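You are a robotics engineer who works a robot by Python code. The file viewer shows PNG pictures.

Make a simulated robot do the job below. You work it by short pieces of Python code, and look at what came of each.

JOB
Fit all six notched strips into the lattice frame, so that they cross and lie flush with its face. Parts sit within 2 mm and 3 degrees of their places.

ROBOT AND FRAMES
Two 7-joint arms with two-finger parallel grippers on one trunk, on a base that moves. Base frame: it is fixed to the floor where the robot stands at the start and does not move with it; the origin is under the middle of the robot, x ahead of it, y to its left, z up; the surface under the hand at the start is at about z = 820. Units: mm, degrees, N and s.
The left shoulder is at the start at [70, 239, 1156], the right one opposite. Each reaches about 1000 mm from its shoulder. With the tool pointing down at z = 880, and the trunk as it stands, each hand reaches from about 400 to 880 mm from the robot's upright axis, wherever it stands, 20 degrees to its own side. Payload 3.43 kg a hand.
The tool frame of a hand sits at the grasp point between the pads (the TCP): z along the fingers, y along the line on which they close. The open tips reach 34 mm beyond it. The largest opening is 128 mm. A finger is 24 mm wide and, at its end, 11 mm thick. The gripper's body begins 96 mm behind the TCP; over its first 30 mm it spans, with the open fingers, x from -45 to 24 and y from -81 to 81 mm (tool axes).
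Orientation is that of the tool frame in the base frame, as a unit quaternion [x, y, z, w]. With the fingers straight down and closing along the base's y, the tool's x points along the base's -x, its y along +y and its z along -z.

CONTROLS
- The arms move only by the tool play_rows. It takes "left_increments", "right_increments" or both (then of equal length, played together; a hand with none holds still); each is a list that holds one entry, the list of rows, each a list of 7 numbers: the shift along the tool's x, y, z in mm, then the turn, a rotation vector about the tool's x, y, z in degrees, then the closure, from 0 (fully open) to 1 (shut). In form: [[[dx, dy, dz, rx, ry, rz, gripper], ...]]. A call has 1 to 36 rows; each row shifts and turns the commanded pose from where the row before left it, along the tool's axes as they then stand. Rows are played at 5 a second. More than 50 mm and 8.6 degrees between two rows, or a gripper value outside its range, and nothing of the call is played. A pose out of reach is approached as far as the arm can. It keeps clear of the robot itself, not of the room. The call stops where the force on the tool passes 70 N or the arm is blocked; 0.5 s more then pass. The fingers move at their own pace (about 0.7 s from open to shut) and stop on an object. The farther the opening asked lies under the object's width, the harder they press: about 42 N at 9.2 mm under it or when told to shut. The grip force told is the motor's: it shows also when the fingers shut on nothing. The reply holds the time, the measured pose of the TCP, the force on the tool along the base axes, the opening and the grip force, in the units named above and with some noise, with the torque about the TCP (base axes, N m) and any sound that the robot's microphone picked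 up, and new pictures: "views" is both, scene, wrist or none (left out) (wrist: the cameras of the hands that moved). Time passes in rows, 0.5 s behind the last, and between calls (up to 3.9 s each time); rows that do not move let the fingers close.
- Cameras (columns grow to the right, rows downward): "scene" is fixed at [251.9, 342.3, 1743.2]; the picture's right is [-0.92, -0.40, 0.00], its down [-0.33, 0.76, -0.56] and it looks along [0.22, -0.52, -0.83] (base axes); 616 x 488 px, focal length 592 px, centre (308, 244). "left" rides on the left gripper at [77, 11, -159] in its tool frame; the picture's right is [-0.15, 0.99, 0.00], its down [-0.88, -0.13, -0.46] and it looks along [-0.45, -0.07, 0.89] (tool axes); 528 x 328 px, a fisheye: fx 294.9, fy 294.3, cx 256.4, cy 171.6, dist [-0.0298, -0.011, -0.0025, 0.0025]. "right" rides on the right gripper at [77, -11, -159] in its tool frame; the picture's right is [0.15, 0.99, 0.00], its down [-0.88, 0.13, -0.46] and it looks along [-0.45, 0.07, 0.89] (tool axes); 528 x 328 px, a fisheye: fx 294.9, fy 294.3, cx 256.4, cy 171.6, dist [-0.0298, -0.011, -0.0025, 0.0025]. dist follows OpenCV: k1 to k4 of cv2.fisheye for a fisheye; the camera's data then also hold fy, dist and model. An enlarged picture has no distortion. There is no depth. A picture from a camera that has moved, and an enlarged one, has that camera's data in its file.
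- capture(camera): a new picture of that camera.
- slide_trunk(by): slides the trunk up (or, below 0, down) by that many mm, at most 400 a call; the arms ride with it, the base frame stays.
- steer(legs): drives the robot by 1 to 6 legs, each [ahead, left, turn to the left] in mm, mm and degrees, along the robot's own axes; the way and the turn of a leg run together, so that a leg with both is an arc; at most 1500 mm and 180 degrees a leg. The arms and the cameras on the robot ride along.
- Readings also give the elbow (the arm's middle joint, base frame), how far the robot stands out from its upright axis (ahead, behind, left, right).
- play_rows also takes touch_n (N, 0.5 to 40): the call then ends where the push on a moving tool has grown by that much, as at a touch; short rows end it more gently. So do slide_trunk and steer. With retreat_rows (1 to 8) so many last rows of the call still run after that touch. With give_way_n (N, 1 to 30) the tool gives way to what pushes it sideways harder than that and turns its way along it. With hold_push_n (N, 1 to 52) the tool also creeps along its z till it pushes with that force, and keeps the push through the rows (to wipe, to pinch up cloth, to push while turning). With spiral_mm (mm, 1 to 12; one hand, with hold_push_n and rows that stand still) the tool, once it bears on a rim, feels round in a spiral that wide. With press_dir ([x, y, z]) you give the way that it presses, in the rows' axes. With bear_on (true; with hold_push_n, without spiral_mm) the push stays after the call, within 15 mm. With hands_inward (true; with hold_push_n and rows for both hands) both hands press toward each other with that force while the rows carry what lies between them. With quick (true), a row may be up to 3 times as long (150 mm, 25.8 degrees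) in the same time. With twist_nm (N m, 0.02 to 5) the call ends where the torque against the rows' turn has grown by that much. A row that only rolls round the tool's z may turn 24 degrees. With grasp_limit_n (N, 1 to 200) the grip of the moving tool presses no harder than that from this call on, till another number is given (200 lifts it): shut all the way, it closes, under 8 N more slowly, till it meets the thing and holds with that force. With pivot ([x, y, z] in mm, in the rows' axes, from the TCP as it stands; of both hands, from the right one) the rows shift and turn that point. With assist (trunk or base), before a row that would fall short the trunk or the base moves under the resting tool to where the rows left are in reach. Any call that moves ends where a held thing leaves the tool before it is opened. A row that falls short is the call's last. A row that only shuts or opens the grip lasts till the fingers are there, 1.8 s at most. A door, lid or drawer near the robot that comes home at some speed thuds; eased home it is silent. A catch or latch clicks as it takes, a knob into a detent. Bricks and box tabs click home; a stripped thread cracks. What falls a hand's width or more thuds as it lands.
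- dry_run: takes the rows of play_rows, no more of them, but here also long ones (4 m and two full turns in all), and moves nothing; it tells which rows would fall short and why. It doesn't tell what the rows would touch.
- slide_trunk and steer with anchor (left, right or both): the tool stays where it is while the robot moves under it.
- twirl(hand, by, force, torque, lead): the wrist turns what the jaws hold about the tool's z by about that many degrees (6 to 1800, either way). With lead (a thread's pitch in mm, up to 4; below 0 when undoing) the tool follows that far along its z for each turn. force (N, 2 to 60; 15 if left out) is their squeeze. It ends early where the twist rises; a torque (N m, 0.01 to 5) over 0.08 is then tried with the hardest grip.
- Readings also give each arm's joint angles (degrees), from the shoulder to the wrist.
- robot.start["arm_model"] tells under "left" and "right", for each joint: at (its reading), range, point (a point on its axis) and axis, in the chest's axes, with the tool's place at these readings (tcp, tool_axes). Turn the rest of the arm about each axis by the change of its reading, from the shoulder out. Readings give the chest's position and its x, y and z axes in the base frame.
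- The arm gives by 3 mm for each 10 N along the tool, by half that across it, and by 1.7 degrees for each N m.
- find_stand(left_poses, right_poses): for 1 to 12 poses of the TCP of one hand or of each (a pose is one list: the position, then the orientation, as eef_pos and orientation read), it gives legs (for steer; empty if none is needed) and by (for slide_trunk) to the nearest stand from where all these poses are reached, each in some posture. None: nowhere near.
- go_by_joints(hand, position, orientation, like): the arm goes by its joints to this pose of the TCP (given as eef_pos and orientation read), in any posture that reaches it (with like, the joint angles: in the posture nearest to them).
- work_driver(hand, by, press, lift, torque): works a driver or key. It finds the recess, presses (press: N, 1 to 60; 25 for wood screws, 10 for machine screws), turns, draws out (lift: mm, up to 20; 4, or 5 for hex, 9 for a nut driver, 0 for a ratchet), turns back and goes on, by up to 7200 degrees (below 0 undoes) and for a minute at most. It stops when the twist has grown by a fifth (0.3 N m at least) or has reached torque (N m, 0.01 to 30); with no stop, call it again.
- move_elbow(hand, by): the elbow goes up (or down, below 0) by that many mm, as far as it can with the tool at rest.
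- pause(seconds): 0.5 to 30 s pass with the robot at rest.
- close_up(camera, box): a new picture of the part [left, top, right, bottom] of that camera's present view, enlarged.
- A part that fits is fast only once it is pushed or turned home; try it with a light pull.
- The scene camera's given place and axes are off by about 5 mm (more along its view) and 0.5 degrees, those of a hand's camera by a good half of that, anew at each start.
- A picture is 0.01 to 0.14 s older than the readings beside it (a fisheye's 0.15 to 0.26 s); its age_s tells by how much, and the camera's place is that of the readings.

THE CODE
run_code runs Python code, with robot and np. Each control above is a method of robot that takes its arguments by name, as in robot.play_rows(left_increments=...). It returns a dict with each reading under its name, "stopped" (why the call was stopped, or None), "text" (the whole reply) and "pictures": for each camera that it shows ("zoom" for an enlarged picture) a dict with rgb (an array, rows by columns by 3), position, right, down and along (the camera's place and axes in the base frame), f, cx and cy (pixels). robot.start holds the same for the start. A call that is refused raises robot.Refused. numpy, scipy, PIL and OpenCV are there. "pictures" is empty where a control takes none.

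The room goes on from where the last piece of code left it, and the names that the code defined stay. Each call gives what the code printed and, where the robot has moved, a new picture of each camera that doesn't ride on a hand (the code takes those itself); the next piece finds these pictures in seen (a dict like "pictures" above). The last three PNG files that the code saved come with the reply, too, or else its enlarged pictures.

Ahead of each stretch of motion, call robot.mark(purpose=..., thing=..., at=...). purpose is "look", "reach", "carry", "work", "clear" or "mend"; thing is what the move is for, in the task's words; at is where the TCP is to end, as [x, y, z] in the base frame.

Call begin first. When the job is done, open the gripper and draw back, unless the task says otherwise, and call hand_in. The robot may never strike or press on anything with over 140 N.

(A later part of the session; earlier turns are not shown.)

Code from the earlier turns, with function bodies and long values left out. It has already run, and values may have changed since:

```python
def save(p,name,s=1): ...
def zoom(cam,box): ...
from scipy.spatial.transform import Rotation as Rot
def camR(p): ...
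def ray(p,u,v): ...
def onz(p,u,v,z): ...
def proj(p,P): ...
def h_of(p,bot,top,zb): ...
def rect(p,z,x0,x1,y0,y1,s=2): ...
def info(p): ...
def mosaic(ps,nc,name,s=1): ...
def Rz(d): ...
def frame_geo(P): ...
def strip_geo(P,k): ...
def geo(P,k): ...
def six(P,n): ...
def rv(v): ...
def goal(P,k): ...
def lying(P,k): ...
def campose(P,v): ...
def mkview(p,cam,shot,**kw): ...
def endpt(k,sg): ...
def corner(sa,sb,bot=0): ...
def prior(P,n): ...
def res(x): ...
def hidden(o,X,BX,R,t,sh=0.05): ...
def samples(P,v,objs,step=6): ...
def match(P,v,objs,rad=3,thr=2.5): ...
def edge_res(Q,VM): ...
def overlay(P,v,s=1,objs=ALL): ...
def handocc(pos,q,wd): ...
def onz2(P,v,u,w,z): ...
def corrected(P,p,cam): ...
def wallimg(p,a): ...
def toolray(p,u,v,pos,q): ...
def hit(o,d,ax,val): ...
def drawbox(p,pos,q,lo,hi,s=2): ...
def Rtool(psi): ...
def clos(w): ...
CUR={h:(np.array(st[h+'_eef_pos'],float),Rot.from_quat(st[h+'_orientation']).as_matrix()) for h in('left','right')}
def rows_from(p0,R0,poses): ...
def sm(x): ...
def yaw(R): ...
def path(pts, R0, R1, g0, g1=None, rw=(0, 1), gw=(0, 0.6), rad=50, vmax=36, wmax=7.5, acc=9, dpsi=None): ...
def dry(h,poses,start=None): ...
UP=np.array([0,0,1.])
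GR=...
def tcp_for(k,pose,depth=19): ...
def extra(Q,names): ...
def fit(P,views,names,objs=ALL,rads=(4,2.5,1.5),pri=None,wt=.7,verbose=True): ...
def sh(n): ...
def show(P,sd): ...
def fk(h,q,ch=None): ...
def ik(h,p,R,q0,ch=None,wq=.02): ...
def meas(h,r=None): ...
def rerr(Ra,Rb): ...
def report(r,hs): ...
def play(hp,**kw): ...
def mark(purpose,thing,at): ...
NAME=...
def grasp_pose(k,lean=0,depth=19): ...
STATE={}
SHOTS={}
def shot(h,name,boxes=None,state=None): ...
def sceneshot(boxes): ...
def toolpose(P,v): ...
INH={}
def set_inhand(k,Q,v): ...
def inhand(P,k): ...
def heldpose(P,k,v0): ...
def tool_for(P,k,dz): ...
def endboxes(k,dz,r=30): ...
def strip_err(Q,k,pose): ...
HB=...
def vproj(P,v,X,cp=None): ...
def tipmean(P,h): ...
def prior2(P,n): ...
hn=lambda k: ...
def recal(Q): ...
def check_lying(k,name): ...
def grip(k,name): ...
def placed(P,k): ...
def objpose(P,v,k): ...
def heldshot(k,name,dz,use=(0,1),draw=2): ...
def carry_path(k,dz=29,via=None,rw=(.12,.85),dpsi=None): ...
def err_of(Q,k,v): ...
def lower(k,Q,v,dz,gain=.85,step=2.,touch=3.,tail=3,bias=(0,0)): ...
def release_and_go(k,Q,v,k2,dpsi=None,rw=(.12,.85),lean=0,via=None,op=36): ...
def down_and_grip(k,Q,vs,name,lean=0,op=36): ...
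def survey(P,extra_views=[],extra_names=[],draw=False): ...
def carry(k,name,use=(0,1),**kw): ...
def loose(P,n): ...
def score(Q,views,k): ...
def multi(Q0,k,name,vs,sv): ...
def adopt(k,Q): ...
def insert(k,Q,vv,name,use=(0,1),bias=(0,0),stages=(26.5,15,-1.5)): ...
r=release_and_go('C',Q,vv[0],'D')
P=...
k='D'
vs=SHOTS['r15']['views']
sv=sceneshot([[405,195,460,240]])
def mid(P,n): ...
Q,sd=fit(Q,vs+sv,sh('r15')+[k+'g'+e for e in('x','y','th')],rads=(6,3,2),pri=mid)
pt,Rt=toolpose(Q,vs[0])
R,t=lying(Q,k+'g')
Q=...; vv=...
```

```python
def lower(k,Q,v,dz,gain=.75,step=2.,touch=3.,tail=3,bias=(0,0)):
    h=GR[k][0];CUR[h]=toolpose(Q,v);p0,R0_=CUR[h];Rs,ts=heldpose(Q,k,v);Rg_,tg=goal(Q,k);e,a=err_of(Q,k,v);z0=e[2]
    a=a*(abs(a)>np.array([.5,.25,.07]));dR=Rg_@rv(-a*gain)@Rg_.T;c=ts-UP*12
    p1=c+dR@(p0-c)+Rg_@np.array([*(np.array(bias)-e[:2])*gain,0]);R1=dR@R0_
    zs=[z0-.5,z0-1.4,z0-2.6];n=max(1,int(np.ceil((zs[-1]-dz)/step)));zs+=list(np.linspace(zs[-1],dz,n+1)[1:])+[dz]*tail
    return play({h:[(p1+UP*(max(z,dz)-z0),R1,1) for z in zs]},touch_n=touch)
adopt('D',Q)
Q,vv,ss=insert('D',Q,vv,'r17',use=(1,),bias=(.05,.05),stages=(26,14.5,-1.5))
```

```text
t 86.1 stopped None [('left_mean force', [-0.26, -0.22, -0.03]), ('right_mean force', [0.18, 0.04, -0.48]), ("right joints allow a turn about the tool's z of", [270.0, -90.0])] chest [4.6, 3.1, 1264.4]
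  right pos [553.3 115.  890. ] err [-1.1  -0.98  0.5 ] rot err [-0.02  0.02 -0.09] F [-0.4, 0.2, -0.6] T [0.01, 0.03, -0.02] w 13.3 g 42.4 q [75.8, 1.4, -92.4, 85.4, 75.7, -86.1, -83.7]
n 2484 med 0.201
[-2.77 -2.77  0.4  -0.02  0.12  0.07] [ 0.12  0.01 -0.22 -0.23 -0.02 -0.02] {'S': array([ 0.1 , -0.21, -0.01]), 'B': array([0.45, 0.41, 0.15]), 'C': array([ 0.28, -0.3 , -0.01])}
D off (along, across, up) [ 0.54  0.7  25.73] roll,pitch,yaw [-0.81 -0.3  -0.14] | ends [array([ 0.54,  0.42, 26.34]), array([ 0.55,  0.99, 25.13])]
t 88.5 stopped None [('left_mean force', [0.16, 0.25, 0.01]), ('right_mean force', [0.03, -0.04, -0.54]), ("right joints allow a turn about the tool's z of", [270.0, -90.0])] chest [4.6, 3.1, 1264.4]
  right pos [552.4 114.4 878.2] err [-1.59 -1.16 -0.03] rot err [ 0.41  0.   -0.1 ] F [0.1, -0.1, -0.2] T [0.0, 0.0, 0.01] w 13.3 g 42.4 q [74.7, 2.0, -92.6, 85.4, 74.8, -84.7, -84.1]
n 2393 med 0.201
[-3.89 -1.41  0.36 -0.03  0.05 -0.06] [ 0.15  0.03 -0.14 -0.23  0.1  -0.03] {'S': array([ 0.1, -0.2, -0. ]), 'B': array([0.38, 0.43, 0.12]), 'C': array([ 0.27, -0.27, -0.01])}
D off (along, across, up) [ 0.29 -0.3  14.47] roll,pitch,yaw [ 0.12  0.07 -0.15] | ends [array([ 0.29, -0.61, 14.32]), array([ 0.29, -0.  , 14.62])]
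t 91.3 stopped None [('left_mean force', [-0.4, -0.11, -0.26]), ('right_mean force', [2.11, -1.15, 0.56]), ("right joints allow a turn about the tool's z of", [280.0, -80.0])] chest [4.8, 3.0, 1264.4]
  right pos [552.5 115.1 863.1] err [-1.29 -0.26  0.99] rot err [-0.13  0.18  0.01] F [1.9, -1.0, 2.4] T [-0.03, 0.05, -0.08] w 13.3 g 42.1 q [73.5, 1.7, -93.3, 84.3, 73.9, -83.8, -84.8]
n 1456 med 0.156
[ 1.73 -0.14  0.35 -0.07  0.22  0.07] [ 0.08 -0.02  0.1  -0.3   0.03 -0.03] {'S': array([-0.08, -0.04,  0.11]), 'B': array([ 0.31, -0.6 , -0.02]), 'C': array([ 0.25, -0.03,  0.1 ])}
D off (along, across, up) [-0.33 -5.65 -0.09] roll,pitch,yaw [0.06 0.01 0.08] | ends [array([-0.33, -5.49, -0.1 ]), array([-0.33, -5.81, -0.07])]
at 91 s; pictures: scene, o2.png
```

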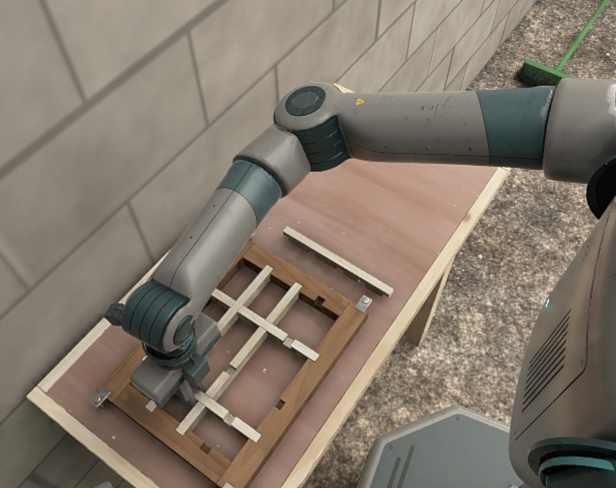

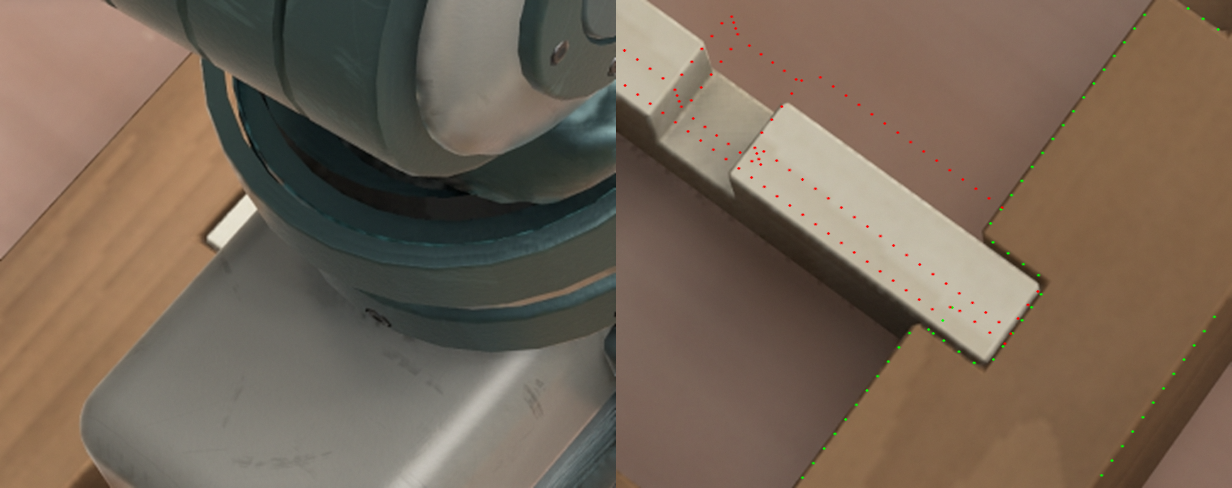

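```python
PREV=[np.array([-3.5,-1.5,.4,0,.1,0])]
def heldshot(k,name,dz,use=(0,1),draw=2):
    h=GR[k][0];vs=shot(h,name,HB[h]);f=lambda P,v:heldpose(P,k,vs[0]);sv=sceneshot(endboxes(k,dz))
    for v in vs+sv: v['state'][k]=f
    pl=[j for j in STATE if STATE[j]=='placed'];objs=['F',k]+pl;best=None
    for s0 in(PREV[0],np.array([-1,0,0,0,0,0.])):
        Q=dict(P);Q.update(zip(sh(name),s0))
        Q,_=fit(Q,vs,sh(name),objs=['F']+pl,rads=(10,5),pri=loose,verbose=False);s=score(Q,vs,'F')
        if best is None or s>best[0]: best=(s,Q)
    Q,sd=fit(best[1],vs+[sv[i] for i in use],sh(name)+hn(k)+['p%s^%d'%(j,i) for j in pl for i in(0,1,2,5)],objs=objs,rads=(6,3,2),pri=loose)
    PREV[0]=six(Q,'s'+name+'_')
    print(PREV[0],six(Q,'h'+k+'~'),{j:six(Q,'p'+j+'^')[[0,1,2,5]] for j in pl});strip_err(Q,k,f(Q,0))
    if draw>1: mosaic([overlay(Q,v) for v in vs],3,'o.png',.8)
    if draw: mosaic([overlay(Q,v) for v in sv],2,'o2.png')
    return Q,vs,sv
Q,vv,ss=heldshot('D','r18',2,use=(1,),draw=1)
e,a=err_of(Q,'D',vv[0])
if abs(e).max()<1:
    r=release_and_go('D',Q,vv[0],'A',rw=(.12,.7))
    if r and not r['stopped']:
        Q,w,fr=check_lying('A','r19');P=survey(P)
```

```text
n 2279 med 0.208
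[-4.12 -1.08  0.23 -0.06  0.12  0.  ] [ 0.13  0.04 -0.02 -0.22  0.08 -0.07] {'S': array([ 0.11, -0.11,  0.31,  0.04]), 'B': array([ 0.12, -0.8 , -0.65,  0.01]), 'C': array([ 0.32, -0.13,  0.42,  0.06])}
D off (along, across, up) [-0.25 -0.02 -0.44] roll,pitch,yaw [0.02 0.06 0.03] | ends [array([-0.25,  0.04, -0.55]), array([-0.25, -0.07, -0.32])]
25 every row is in reach
t 91.9 stopped None [('left_mean force', [0.01, 0.02, -0.07]), ('right_mean force', [1.43, -0.34, 0.61]), ("right joints allow a turn about the tool's z of", [280.0, -80.0])] chest [4.4, 3.3, 1264.4]
  right pos [551.3 115.9 862.2] err [-2.17  0.42 -0.86] rot err [ 0.1   0.26 -0.09] F [1.0, -0.2, 0.2] T [-0.02, 0.0, -0.01] w 25.9 g 0.1 q [73.5, 1.7, -93.3, 84.4, 73.9, -83.8, -84.7]
t 97.9 stopped None [('left_mean force', [-0.36, -0.15, 0.0]), ('right_mean force', [-0.26, -0.09, -0.03]), ("right joints allow a turn about the tool's z of", [210.0, -130.0])] chest [5.0, -0.3, 1264.1]
  right pos [ 610.4 -388.3  892.7] err [ 1.05  1.47 -1.74] rot err [0.26 0.22 0.4 ] F [-1.3, 0.2, 0.9] T [-0.02, -0.04, -0.01] w 36.1 g 0.0 q [70.9, 55.3, -82.3, 94.0, 78.8, -82.5, -41.1]
n 345 med 0.065
[ 3.59 -1.13 -0.82 -0.17  1.1   0.65] vision-cmd [-0.31 -1.09 -1.47] [-0.08 -0.94  0.36]
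inliers 1.0
n 3331 med 0.142
S off (along, across, up) [ 0.1  -0.    0.29] roll,pitch,yaw [0.13 0.02 0.  ] | ends [array([ 0.1 , -0.  ,  0.25]), array([ 0.1 , -0.01,  0.33])]
B off (along, across, up) [0.11 0.13 0.73] roll,pitch,yaw [0.34 0.09 0.1 ] | ends [array([0.11, 0.35, 0.55]), array([ 0.11, -0.08,  0.91])]
C off (along, across, up) [ 0.45 -0.16  0.11] roll,pitch,yaw [ 0.05 -0.07  0.1 ] | ends [array([0.45, 0.11, 0.3 ]), array([ 0.45, -0.44, -0.09])]
D off (along, across, up) [-0.61  0.42  0.92] roll,pitch,yaw [0.6  0.01 0.06] | ends [array([-0.61,  0.54,  0.9 ]), array([-0.61,  0.29,  0.93])]
at 98 s; pictures: scene, o2.png, o.png
```

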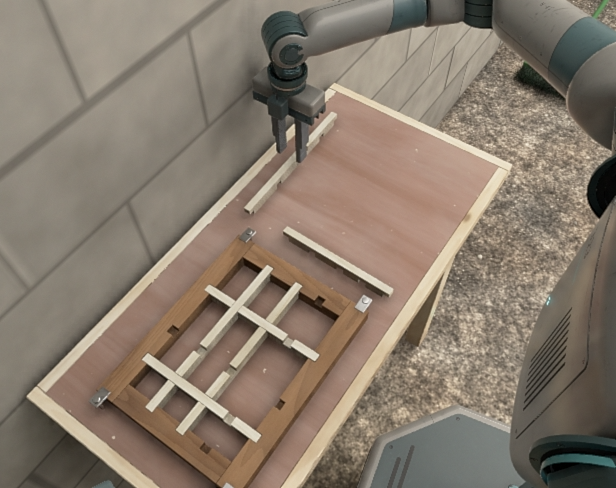

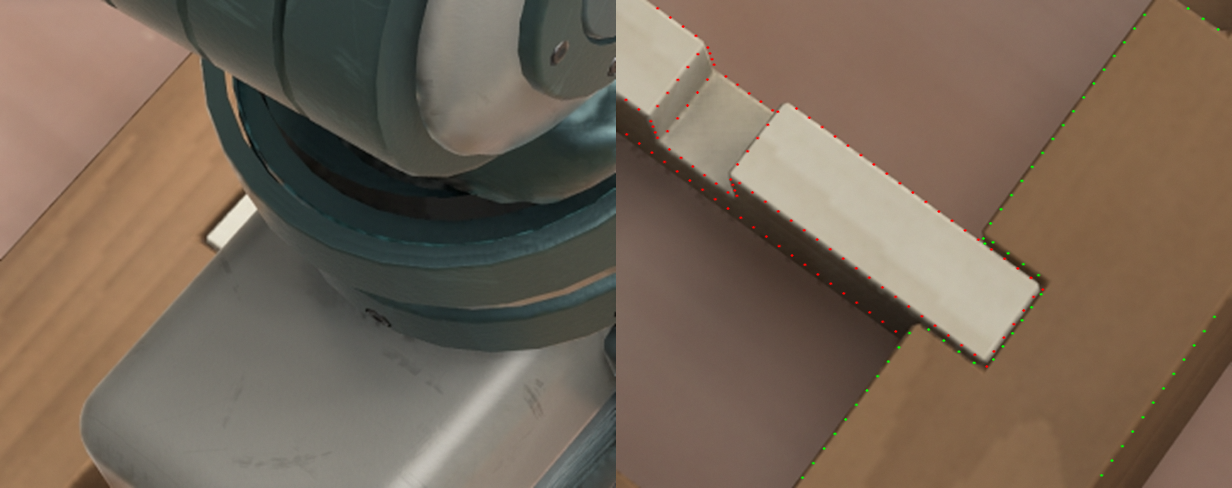

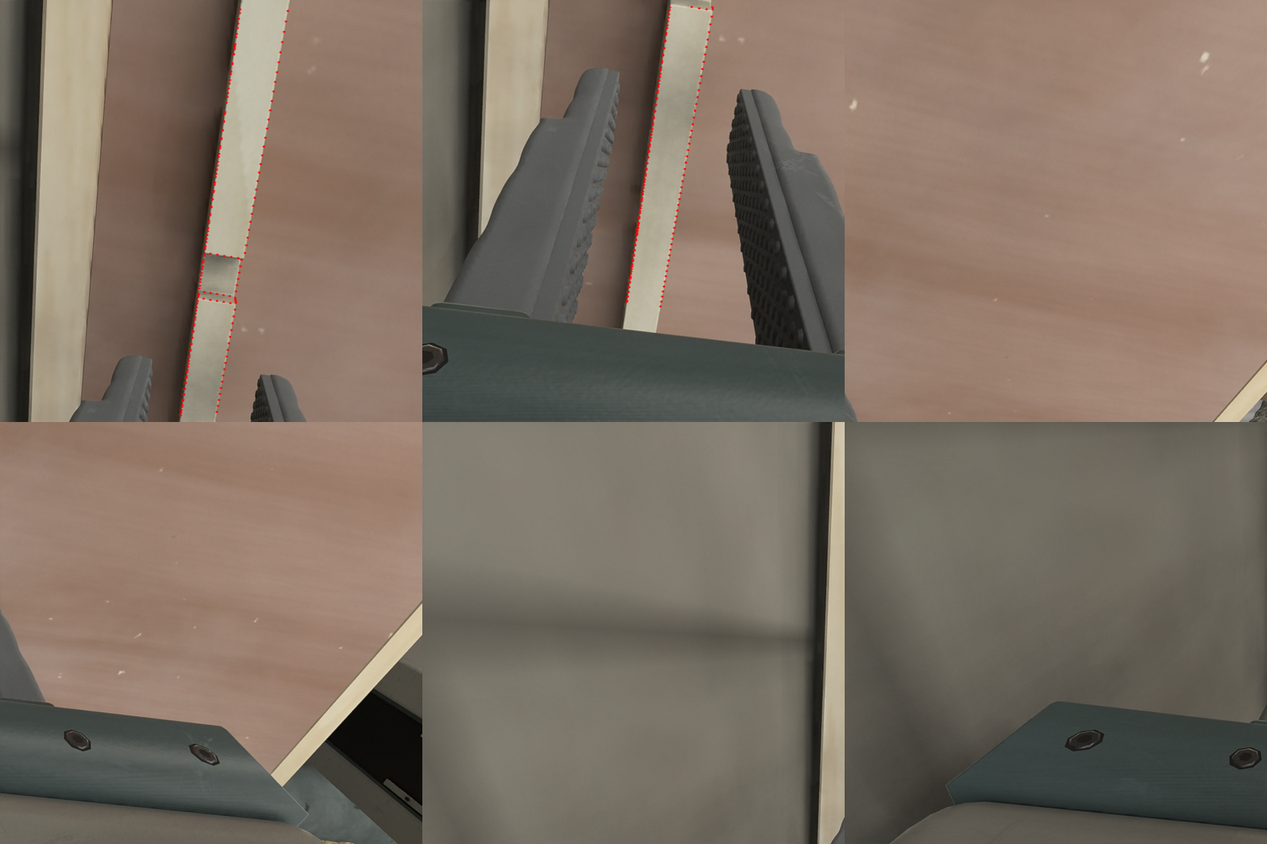

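```python
Q,sd=fit(P,w,sh('r19'),rads=(10,5,2),pri=mid);show(Q,sd);tp=toolpose(Q,w[0]);print(tp[0]-CUR['right'][0],rerr(tp[1],CUR['right'][1]))
def down_and_grip(k,Q,vs,name,boxes,op=36):
    h=GR[k][0];CUR[h]=toolpose(Q,vs[0]);pg,Rg=grasp_pose(k,0,18);s0=six(Q,'s'+vs[0]['shot']+'_')
    ps=path([CUR[h][0],pg-Rg[:,2]*22,pg],CUR[h][1],Rg,clos(op),vmax=14,acc=6)
    ps+=[(pg,Rg,1.)]*3;play({h:ps})
    vs=shot(h,name,HB[h]);sv=sceneshot(boxes);Q=dict(P);Q.update(zip(sh(name),s0))
    for e in('x','y','th'): Q[k+'g'+e]=P[k+e]
    for v in vs+sv: v['state'][k]=lambda P,v:lying(P,k+'g')
    Q,sd=fit(Q,vs+sv,sh(name)+[k+'g'+e for e in('x','y','th')],rads=(10,5,2),pri=mid);show(Q,sd)
    pt,Rt=toolpose(Q,vs[0]);R,t=lying(Q,k+'g');INH[k]=(Rt.T@R,Rt.T@(t-pt));print('in hand',INH[k][1],rerr(INH[k][0],Rtool(GR[k][2]).T));CUR[h]=(pt,Rt)
    mosaic([overlay(Q,v) for v in vs[:2]+sv],3,'o.png',.9)
down_and_grip('A',Q,w,'r20',[[235,160,315,222]])
ps=carry_path('A',dz=30,via=[np.array([500,-330,924.])],rw=(.2,.9),dpsi=(yaw(tool_for(P,'A',0)[1])-yaw(CUR['right'][1]))%360)
Rf,tf=goal(P,'F')
for p,R,g in ps:
    ends=[p+R@(INH['A'][1]+np.array([s*157,0,24])) for s in(1,-1)];print(p.round(),round(yaw(R)),[((e-tf)@Rf).round() for e in ends],round(min(e[0] for e in ends)))
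print(len(ps));print(dry('right',ps[:-3][::-2][::-1]))
```

```text
n 341 med 0.231
sr19_0=-0.65(0.38) sr19_1=-1.38(0.44) sr19_2=-1.07(0.64) sr19_3=-0.10(0.11) sr19_4=0.06(0.09) sr19_5=0.10(0.05)
[ 0.69 -1.24 -1.27] [0.04 0.23 0.35]
t 100.2 stopped None [('left_mean force', [0.08, 0.06, 0.12]), ('right_mean force', [-0.34, 0.27, 0.29]), ("right joints allow a turn about the tool's z of", [220.0, -130.0])] chest [4.9, -0.3, 1264.1]
  right pos [ 609.  -390.9  856.4] err [-0.35 -1.13 -0.04] rot err [-0.12 -0.4  -0.17] F [0.4, -0.3, -0.5] T [-0.04, 0.0, 0.04] w 13.2 g 41.7 q [67.7, 54.5, -83.0, 92.6, 76.1, -79.1, -40.7]
n 371 med 0.204
sr20_0=-1.53(0.35) sr20_1=-0.88(0.38) sr20_2=-0.51(0.60) sr20_3=-0.06(0.11) sr20_4=0.03(0.10) sr20_5=0.07(0.08) Agx=607.91(0.10) Agy=-393.88(0.13) Agth=-100.64(0.05)
in hand [ 3.05  0.28 16.25] [-0.19 -0.26 -0.03]
[ 609. -391.  862.] -101 [array([ 172., -550.,  -24.]), array([ 167., -236.,  -25.])] 579
[ 609. -391.  876.] -101 [array([ 172., -550.,  -10.]), array([ 167., -236.,  -11.])] 579
[ 609. -391.  899.] -101 [array([ 172., -550.,   13.]), array([ 167., -236.,   12.])] 579
[ 594. -383.  923.] -101 [array([ 156., -545.,   37.]), array([ 151., -231.,   36.])] 564
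[ 565. -367.  924.] -101 [array([ 124., -535.,   39.]), array([ 120., -221.,   37.])] 535
[ 540. -352.  924.] -95 [array([ 113., -525.,   39.]), array([  76., -213.,   37.])] 527
[ 521. -341.  924.] -87 [array([ 113., -514.,   38.]), array([  36., -210.,   37.])] 513
[ 507. -328.  924.] -80 [array([ 116., -498.,   38.]), array([   1., -205.,   37.])] 480
[ 499. -313.  924.] -73 [array([ 124., -475.,   38.]), array([ -28., -201.,   37.])] 453
[ 496. -297.  924.] -65 [array([ 136., -450.,   38.]), array([ -50., -196.,   37.])] 432
[ 495. -282.  924.] -58 [array([ 147., -422.,   38.]), array([ -70., -195.,   37.])] 413
[ 493. -268.  924.] -51 [array([ 156., -393.,   38.]), array([ -88., -196.,   37.])] 395
[ 492. -254.  924.] -43 [array([ 164., -363.,   38.]), array([-103., -199.,   37.])] 380
[ 490. -241.  924.] -36 [array([ 170., -332.,   38.]), array([-117., -203.,   37.])] 366
[ 489. -228.  924.] -28 [array([ 173., -300.,   38.]), array([-128., -209.,   37.])] 354
[ 488. -214.  924.] -21 [array([ 174., -268.,   38.]), array([-136., -216.,   37.])] 344
[ 486. -201.  924.] -14 [array([ 172., -235.,   38.]), array([-142., -223.,   37.])] 337
[ 485. -189.  924.] -6 [array([ 167., -202.,   38.]), array([-145., -230.,   37.])] 332
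[ 483. -176.  924.] 1 [array([ 160., -169.,   39.]), array([-146., -237.,   37.])] 330
[ 482. -162.  924.] 8 [array([ 150., -137.,   39.]), array([-145., -244.,   37.])] 330
[ 481. -149.  924.] 16 [array([ 138., -105.,   39.]), array([-141., -249.,   37.])] 333
[ 479. -136.  924.] 23 [array([123., -74.,  39.]), array([-135., -253.,   37.])] 338
[ 478. -122.  924.] 31 [array([106., -45.,  39.]), array([-127., -255.,   37.])] 345
[ 476. -107.  924.] 38 [array([ 87., -17.,  39.]), array([-117., -255.,   37.])] 355
[474. -92. 924.] 45 [array([66., 10., 39.]), array([-106., -252.,   37.])] 366
[473. -76. 924.] 53 [array([43., 36., 39.]), array([ -94., -247.,   37.])] 379
[471. -58. 924.] 60 [array([19., 61., 39.]), array([ -81., -237.,   37.])] 394
[469. -39. 924.] 67 [array([-7., 85., 39.]), array([ -68., -223.,   37.])] 410
[466. -15. 924.] 75 [array([-35., 110.,  39.]), array([ -55., -203.,   37.])] 426
[463.  14. 924.] 78 [array([-54., 138.,  38.]), array([ -54., -176.,   36.])] 432
[461.  32. 911.] 78 [array([-59., 155.,  26.]), array([ -60., -159.,   24.])] 430
[461.  34. 898.] 78 [array([-60., 157.,  12.]), array([ -60., -157.,   11.])] 430
[461.  34. 892.] 78 [array([-60., 157.,   7.]), array([ -60., -157.,    5.])] 430
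[461.  34. 892.] 78 [array([-60., 157.,   7.]), array([ -60., -157.,    5.])] 430
[461.  34. 892.] 78 [array([-60., 157.,   7.]), array([ -60., -157.,    5.])] 430
[461.  34. 892.] 78 [array([-60., 157.,   7.]), array([ -60., -157.,    5.])] 430
36
every row is in reach
at 100 s; pictures: scene, o.png
```

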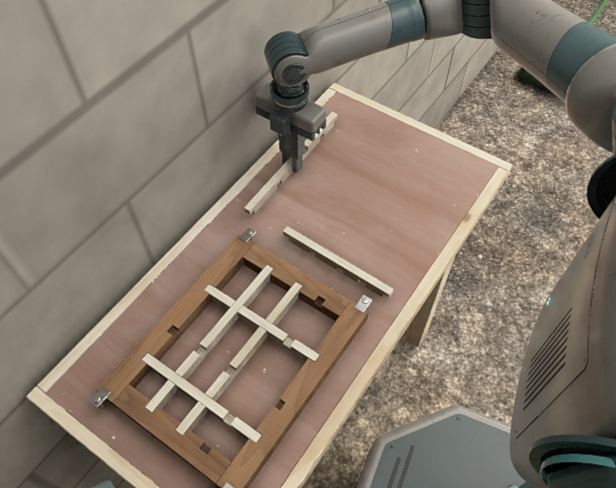

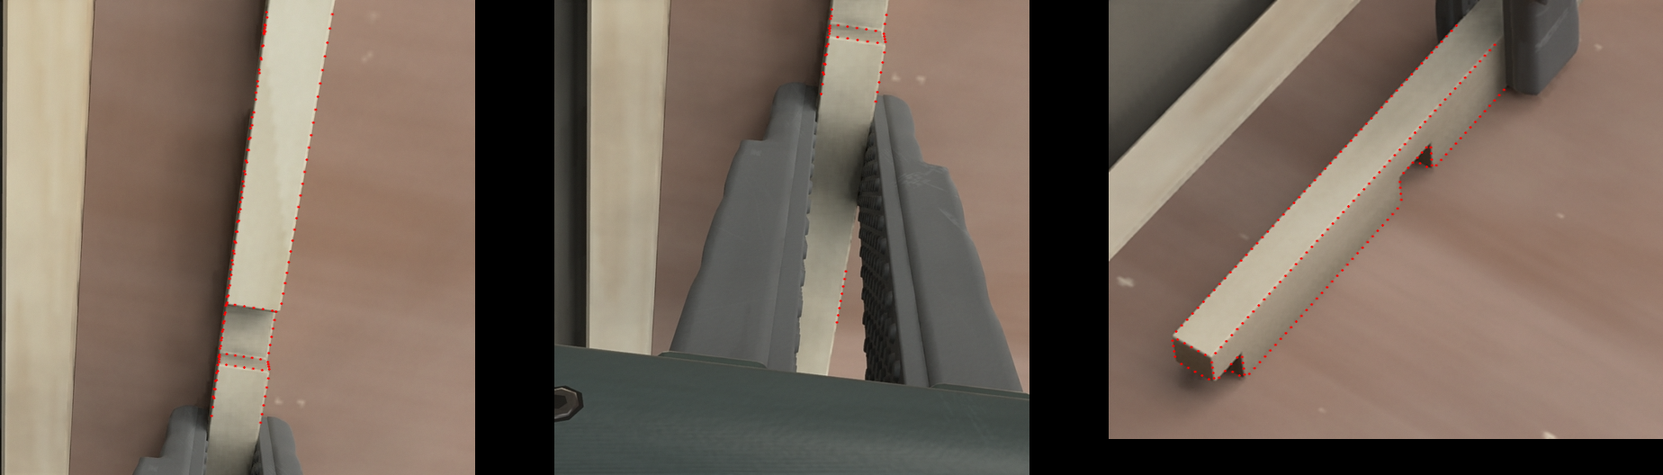

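```python
mark('carry',NAME['A'],tool_for(P,'A',0)[0]);r=play({'right':ps})
PREV[0]=np.array([-1.5,-2.5,-1,0,.1,0])
Q,vv,ss=heldshot('A','r21',30)
```

```text
t 108.3 stopped None [('left_mean force', [0.05, 0.19, 0.47]), ('right_mean force', [0.04, 0.04, -0.74]), ("right joints allow a turn about the tool's z of", [340.0, -10.0])] chest [4.9, 2.1, 1263.9]
  right pos [459.7  36.3 895.3] err [-1.08  2.5   2.94] rot err [ 0.28 -0.11 -0.19] F [0.1, -0.1, -0.9] T [-0.01, 0.0, 0.03] w 13.2 g 42.1 q [77.4, 12.8, -97.1, 111.4, 74.7, -84.7, -158.2]
n 2517 med 0.192
[-1.67 -3.21 -0.73 -0.19 -0.01 -0.06] [-0.15  0.42  0.43  0.15 -0.46  0.04] {'S': array([ 0.09, -0.09,  0.07, -0.  ]), 'B': array([0.24, 0.32, 0.21, 0.17]), 'C': array([ 0.48, -0.23, -0.14,  0.09]), 'D': array([-0.2 ,  0.33, -0.21,  0.15])}
A off (along, across, up) [ 4.86  1.48 32.43] roll,pitch,yaw [ 0.08 -1.04 -0.08] | ends [array([ 4.83,  1.26, 35.25]), array([ 4.88,  1.71, 29.61])]
at 108 s; pictures: scene, o.png, o2.png
```

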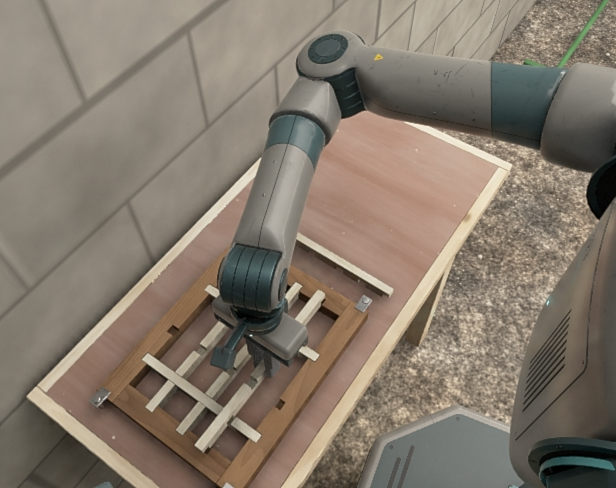

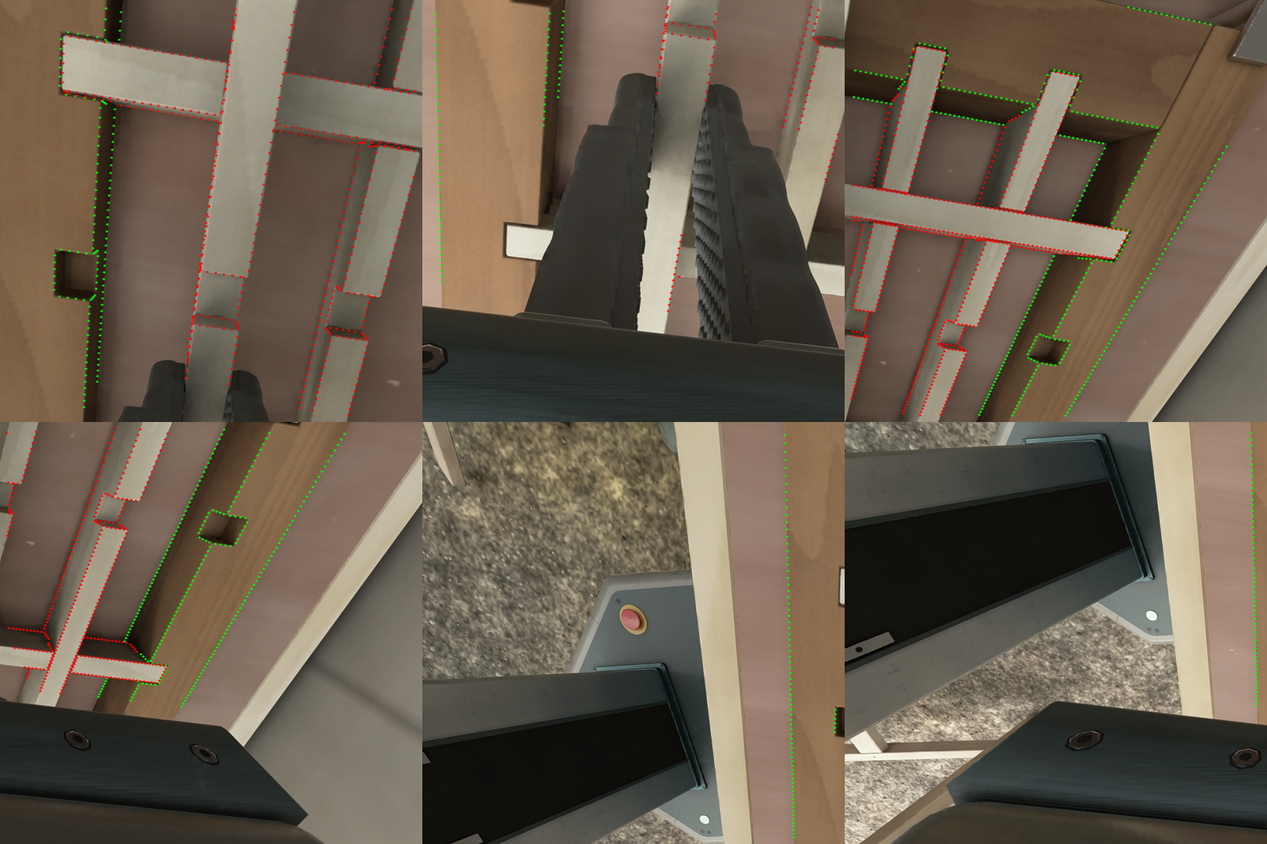

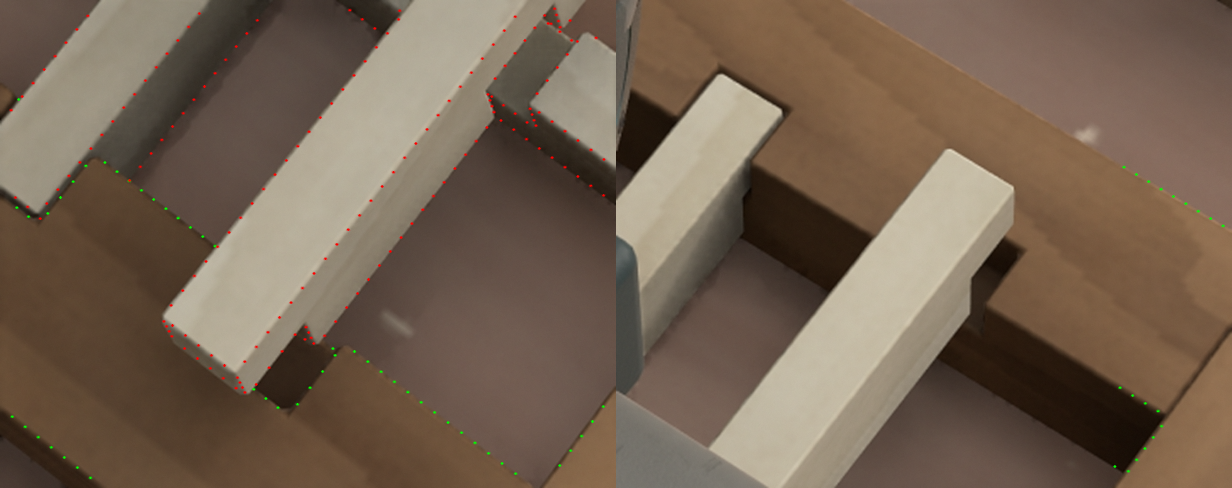

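```python
def handocc(pos,q,wd):
    h=wd/2
    BX=np.array([((-15,h-1.5,-10),(15,h+15,36)),((-15,-h-15,-10),(15,-h+1.5,36)),((-18,h-1.5,-96),(18,h+24,-5)),((-18,-h-24,-96),(18,-h+1.5,-5)),((-27,-72,-165),(27,72,-93)),((-40,-40,-300),(40,40,-160))],float)
    return (BX,Rot.from_quat(q).as_matrix(),np.array(pos,float))
Q,vv,ss=heldshot('A','r22',30,draw=0)
Q=multi(Q,'A','r22',vv,ss);strip_err(Q,'A',heldpose(Q,'A',vv[0]))
mosaic([overlay(Q,v) for v in ss],2,'o2.png')
```

```text
n 2658 med 0.194
[-1.64 -3.18 -0.75 -0.19 -0.   -0.06] [-0.27  0.48  0.7   0.2  -0.16 -0.03] {'S': array([ 0.08, -0.1 ,  0.09,  0.  ]), 'B': array([0.32, 0.25, 0.12, 0.17]), 'C': array([ 0.47, -0.25, -0.14,  0.09]), 'D': array([-0.18,  0.32, -0.26,  0.15])}
A off (along, across, up) [ 4.78  1.52 32.7 ] roll,pitch,yaw [ 0.14 -0.74 -0.15] | ends [array([ 4.77,  1.1 , 34.72]), array([ 4.79,  1.95, 30.68])]
0 235 [-0.27  0.48  0.7   0.2  -0.16 -0.03] (array([ 4.78,  1.52, 32.7 ]), array([ 0.14, -0.74, -0.15]))
-1.2 236 [-0.28  0.48  0.71  0.2  -0.16 -0.03] (array([ 4.77,  1.53, 32.71]), array([ 0.14, -0.74, -0.15]))
1.2 234 [-0.26  0.48  0.7   0.2  -0.17 -0.03] (array([ 4.79,  1.52, 32.7 ]), array([ 0.14, -0.74, -0.15]))
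A off (along, across, up) [ 4.77  1.53 32.71] roll,pitch,yaw [ 0.14 -0.74 -0.15] | ends [array([ 4.76,  1.1 , 34.72]), array([ 4.78,  1.95, 30.7 ])]
at 108 s; pictures: o2.png
```

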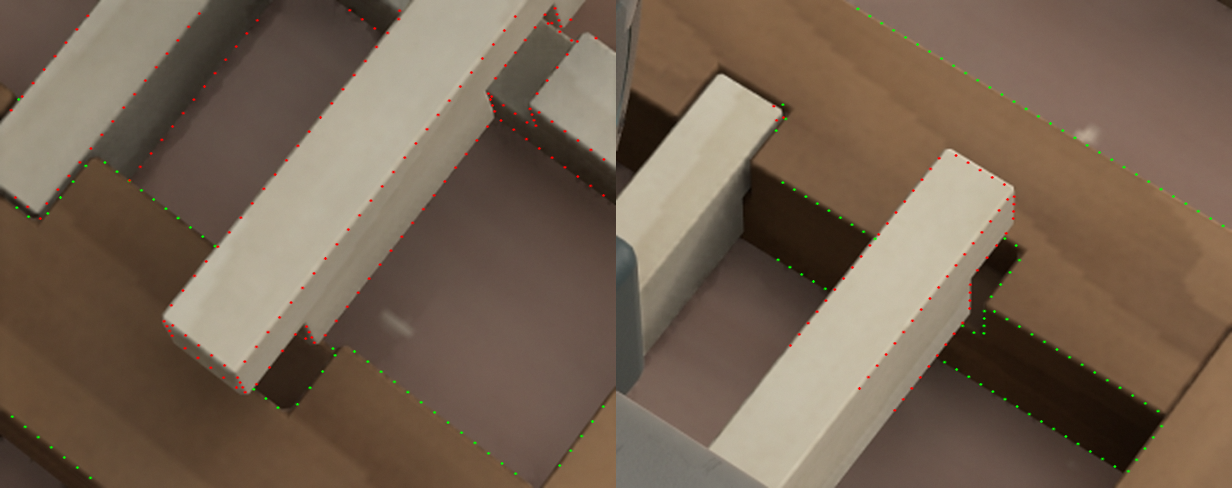

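```python
adopt('A',Q)
r=lower('A',Q,vv[0],26.5,gain=.85,bias=(.15,0))
Q,vv,ss=heldshot('A','r23',26,draw=1);e,a=err_of(Q,'A',vv[0])
if abs(e[:2]).max()<1.0 and abs(a[2])<.2 and not r['stopped']:
    Q,vv,ss=insert('A',Q,vv,'r24',bias=(.15,0),stages=(14.5,))
```

```text
t 110.1 stopped None [('left_mean force', [0.01, -0.03, -0.12]), ('right_mean force', [-0.06, -0.02, -0.21]), ("right joints allow a turn about the tool's z of", [340.0, -10.0])] chest [5.0, 2.2, 1263.9]
  right pos [461.6  32.8 887.9] err [ 0.36 -2.22 -0.24] rot err [-0.29  0.16 -0.19] F [0.5, 0.5, -0.2] T [0.02, -0.02, -0.03] w 13.2 g 41.8 q [77.2, 12.9, -97.6, 110.8, 74.8, -84.8, -158.9]
n 2579 med 0.214
[-2.19 -1.69 -0.53 -0.01 -0.04  0.09] [ 0.2   0.02  0.27 -0.01 -0.02  0.02] {'S': array([ 0.11, -0.13,  0.04,  0.01]), 'B': array([0.21, 0.32, 0.28, 0.17]), 'C': array([ 0.48, -0.24, -0.16,  0.09]), 'D': array([-0.33,  0.34, -0.01,  0.12])}
A off (along, across, up) [ 0.36 -0.68 27.08] roll,pitch,yaw [ 0.33  0.08 -0.15] | ends [array([ 0.36, -1.1 , 26.86]), array([ 0.36, -0.26, 27.3 ])]
t 112.5 stopped None [('left_mean force', [-0.05, -0.22, 0.03]), ('right_mean force', [-0.22, -0.08, -0.98]), ("right joints allow a turn about the tool's z of", [340.0, -10.0])] chest [4.9, 2.2, 1263.9]
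  right pos [460.9  33.6 874.4] err [-0.62 -0.43 -1.47] rot err [-0.34  0.2   0.32] F [0.3, -0.1, -0.3] T [-0.02, 0.01, 0.02] w 13.2 g 42.1 q [76.1, 12.7, -98.5, 110.0, 73.5, -84.0, -159.6]
n 2508 med 0.236
[-2.67 -2.91 -0.77 -0.08 -0.06 -0.01] [ 0.15 -0.07  0.17  0.09 -0.03  0.03] {'S': array([ 0.11, -0.09,  0.16,  0.02]), 'B': array([0.27, 0.27, 0.18, 0.18]), 'C': array([ 0.48, -0.24, -0.12,  0.09]), 'D': array([-0.22,  0.34, -0.1 ,  0.13])}
A off (along, across, up) [ 0.99  0.29 13.68] roll,pitch,yaw [0.47 0.1  0.35] | ends [array([ 0.99,  1.24, 13.4 ]), array([ 1.  , -0.66, 13.95])]
at 113 s; pictures: scene, o2.png
```

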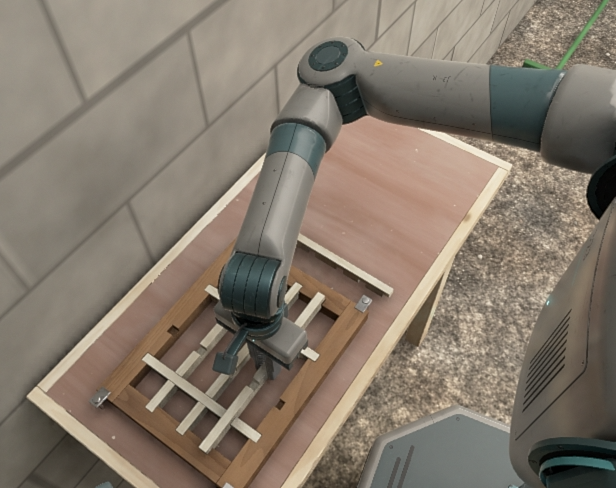

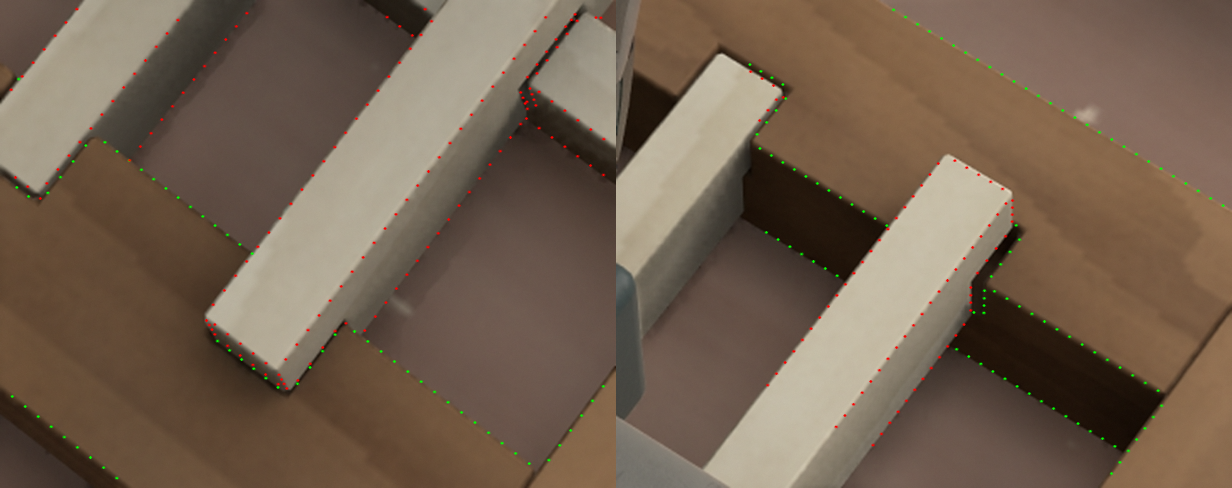

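```python
def trim(k,Q,v,gain=.7,bias=(0,0),dz=0):
    h=GR[k][0];CUR[h]=toolpose(Q,v);p0,R0_=CUR[h];Rs,ts=heldpose(Q,k,v);Rg_,tg=goal(Q,k);e,a=err_of(Q,k,v)
    dR=Rz(-a[2]*gain);p1=ts+dR@(p0-ts)+Rg_@np.array([*(np.array(bias)-e[:2])*gain,dz])
    return play({h:[(p1,dR@R0_,1)]*4},touch_n=4)
r=trim('A',Q,vv[0],bias=(.2,0))
Q,vv,ss=heldshot('A','r25',14,draw=1)
```

```text
t 113.6 stopped None [('left_mean force', [0.17, 0.17, 0.1]), ('right_mean force', [0.05, 0.0, -0.32]), ("right joints allow a turn about the tool's z of", [340.0, -10.0])] chest [5.0, 2.2, 1263.9]
  right pos [461.8  31.9 875.1] err [ 0.55 -2.49 -0.05] rot err [-0.17 -0.02 -0.13] F [-0.3, 0.1, -0.2] T [-0.02, 0.01, 0.01] w 13.2 g 41.5 q [76.1, 12.9, -98.5, 110.3, 73.3, -84.0, -159.1]
n 2519 med 0.228
[-1.48 -2.44 -1.58 -0.21 -0.    0.  ] [-0.02 -0.07 -0.27  0.14  0.09  0.02] {'S': array([ 0.09, -0.18, -0.13,  0.01]), 'B': array([0.32, 0.25, 0.12, 0.16]), 'C': array([ 0.47, -0.23, -0.11,  0.09]), 'D': array([-0.35,  0.35,  0.02,  0.11])}
A off (along, across, up) [-0.39 -0.35 13.22] roll,pitch,yaw [ 0.28  0.09 -0.05] | ends [array([-0.39, -0.48, 12.97]), array([-0.39, -0.21, 13.48])]
at 114 s; pictures: scene, o2.png
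```

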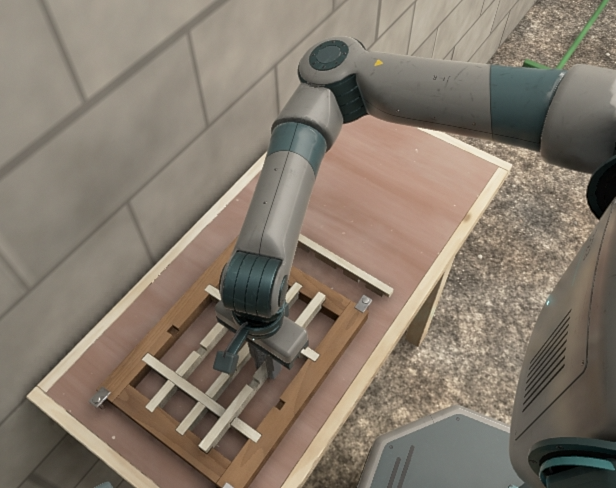

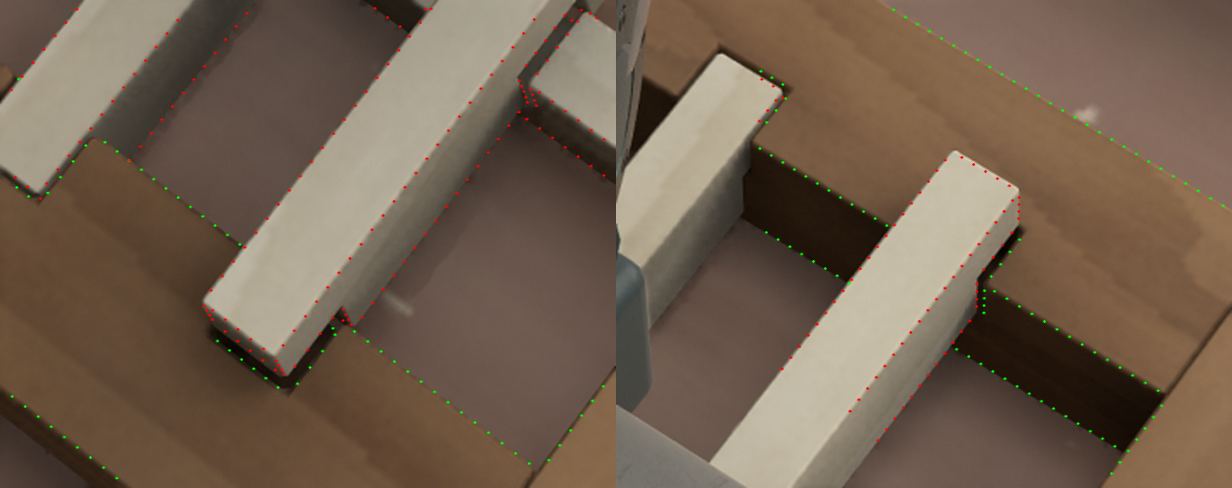

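```python
r=lower('A',Q,vv[0],-1.5,gain=.4,touch=4)
Q,vv,ss=heldshot('A','r26',2,draw=1)
```

```text
t 116.5 stopped stopped in row 12 (right hand): the force on the tool changed by as much as was asked; the commanded pose now lies on the row's line, as far along as the tool got [('left_mean force', [-0.17, -0.56, -0.25]), ('right_mean force', [0.41, 1.99, 1.46]), ("right joints allow a turn about the tool's z of", [350.0, -10.0]), ('stopped in row 12 (right hand)', "the force on the tool changed by as much as was asked; the commanded pose now lies on the row's line, as far along as the tool got")] chest [4.9, 2.1, 1263.8]
  right pos [461.5  32.9 861.4] err [ 0.16 -0.9   0.98] rot err [-0.09  0.22  0.17] F [-0.4, 0.0, 0.2] T [0.04, -0.03, -0.03] w 13.2 g 42.0 q [75.0, 13.0, -99.3, 109.5, 71.9, -83.0, -159.7]
n 2393 med 0.249
[-0.74 -4.42 -0.31 -0.1   0.01  0.09] [-0.02 -0.16 -0.17  0.19  0.3  -0.05] {'S': array([ 0.1 , -0.15, -0.07,  0.01]), 'B': array([0.23, 0.24, 0.2 , 0.16]), 'C': array([ 0.48, -0.27, -0.16,  0.09]), 'D': array([0.1 , 0.16, 0.08, 0.17])}
A off (along, across, up) [-0.28 -0.49  0.13] roll,pitch,yaw [ 0.39  0.1  -0.01] | ends [array([-0.28, -0.52, -0.15]), array([-0.28, -0.46,  0.4 ])]
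at 116 s; pictures: scene, o2.png
```

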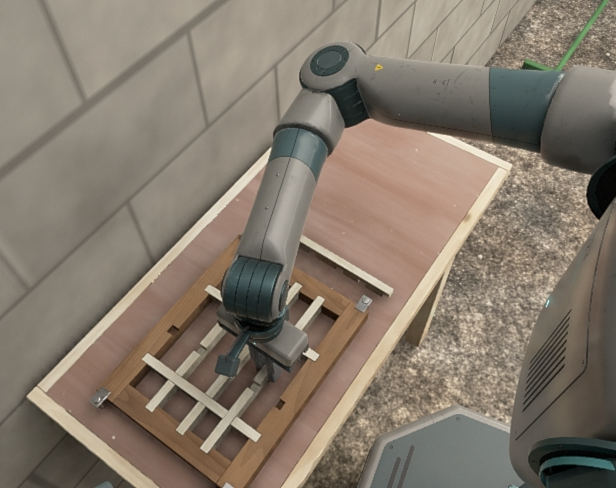

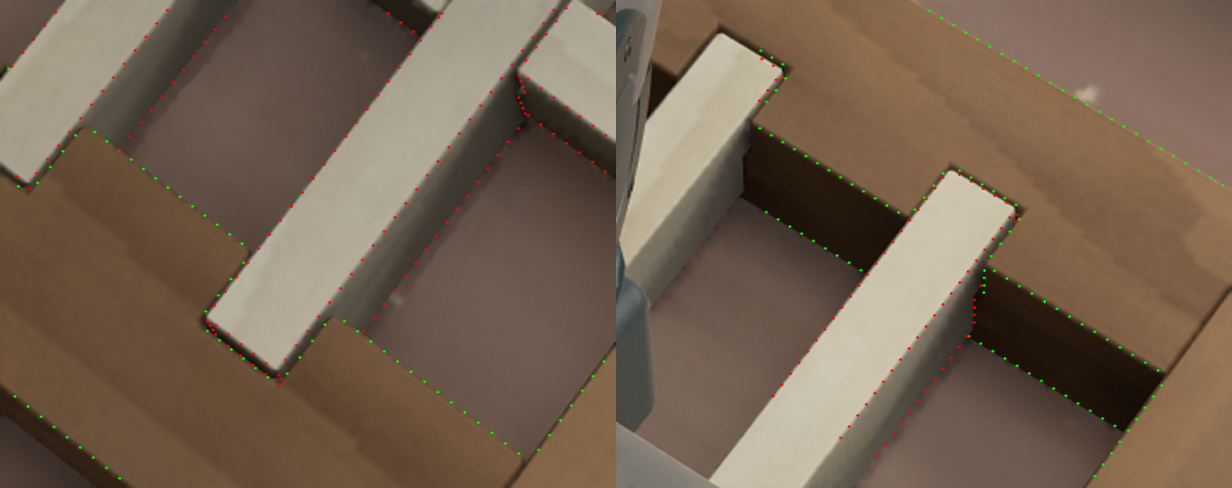

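```python
for n in Q:
    if '^' in n: P[n]=Q[n]
r=release_and_go('A',Q,vv[0],'E',rw=(.15,.85))
if r and not r['stopped']:
    Q,w,fr=check_lying('E','r27')
    if fr>.55: down_and_grip('E',Q,w,'r28',[[345,260,400,305]]);P=survey(P)
```

```text
21 every row is in reach
t 117.3 stopped None [('left_mean force', [0.34, 0.0, -0.25]), ('right_mean force', [0.08, 0.16, 0.07]), ("right joints allow a turn about the tool's z of", [350.0, -10.0])] chest [4.9, 2.2, 1263.9]
  right pos [462.   32.6 861.5] err [ 0.48 -1.03 -0.45] rot err [-0.29  0.19  0.07] F [0.3, -0.1, -0.2] T [-0.02, 0.01, 0.01] w 26.2 g 0.0 q [75.1, 13.0, -99.3, 109.4, 72.0, -83.0, -159.8]
t 121.6 stopped None [('left_mean force', [0.15, -0.08, -0.08]), ('right_mean force', [0.18, 0.12, -0.28]), ("right joints allow a turn about the tool's z of", [270.0, -90.0])] chest [3.7, 0.3, 1264.8]
  right pos [ 453.5 -207.7  895.5] err [ 0.18 -1.36  1.06] rot err [ 0.   -0.    0.17] F [-0.4, 0.0, 0.3] T [-0.02, -0.01, -0.02] w 37.0 g 0.1 q [70.7, 47.7, -89.7, 127.9, 71.0, -86.9, -86.8]
n 2221 med 0.305
[-2.37 -1.24 -0.53  0.02 -0.07  0.05] vision-cmd [ 1.13 -1.61  1.88] [-0.21  0.09  0.07]
inliers 0.99
t 124.1 stopped None [('left_mean force', [0.16, -0.2, -0.01]), ('right_mean force', [-0.05, -0.12, 0.12]), ("right joints allow a turn about the tool's z of", [270.0, -90.0])] chest [3.8, 0.3, 1264.8]
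  right pos [ 452.8 -205.3  855.2] err [-0.52  1.04 -1.24] rot err [-0.1   0.13  0.17] F [0.4, -0.6, -0.4] T [0.0, -0.02, 0.01] w 13.2 g 42.1 q [67.0, 46.9, -91.6, 125.4, 66.3, -84.3, -87.5]
n 1501 med 0.351
sr28_0=-1.81(0.13) sr28_1=-1.22(0.17) sr28_2=-0.08(0.17) sr28_3=0.11(0.04) sr28_4=-0.05(0.05) sr28_5=0.02(0.03) Egx=437.87(0.08) Egy=-203.40(0.05) Egth=-12.64(0.03)
in hand [-15.78   0.27  15.53] [0.22 0.12 0.17]
n 3762 med 0.13
S off (along, across, up) [ 0.02 -0.14 -0.04] roll,pitch,yaw [ 0.12  0.08 -0.03] | ends [array([ 0.02, -0.21, -0.27]), array([ 0.02, -0.07,  0.19])]
B off (along, across, up) [0.25 0.05 0.47] roll,pitch,yaw [0.36 0.11 0.1 ] | ends [array([0.25, 0.25, 0.25]), array([ 0.25, -0.15,  0.69])]
C off (along, across, up) [ 0.43 -0.2   0.03] roll,pitch,yaw [ 0.06 -0.05  0.09] | ends [array([0.43, 0.06, 0.18]), array([ 0.43, -0.46, -0.11])]
D off (along, across, up) [-0.16  0.25  1.  ] roll,pitch,yaw [0.65 0.11 0.13] | ends [array([-0.16,  0.5 ,  0.77]), array([-0.16, -0.01,  1.23])]
A off (along, across, up) [-0.25 -0.54 -0.2 ] roll,pitch,yaw [ 0.26  0.14 -0.03] | ends [array([-0.25, -0.62, -0.59]), array([-0.25, -0.47,  0.19])]
at 124 s; pictures: scene, o.png
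```

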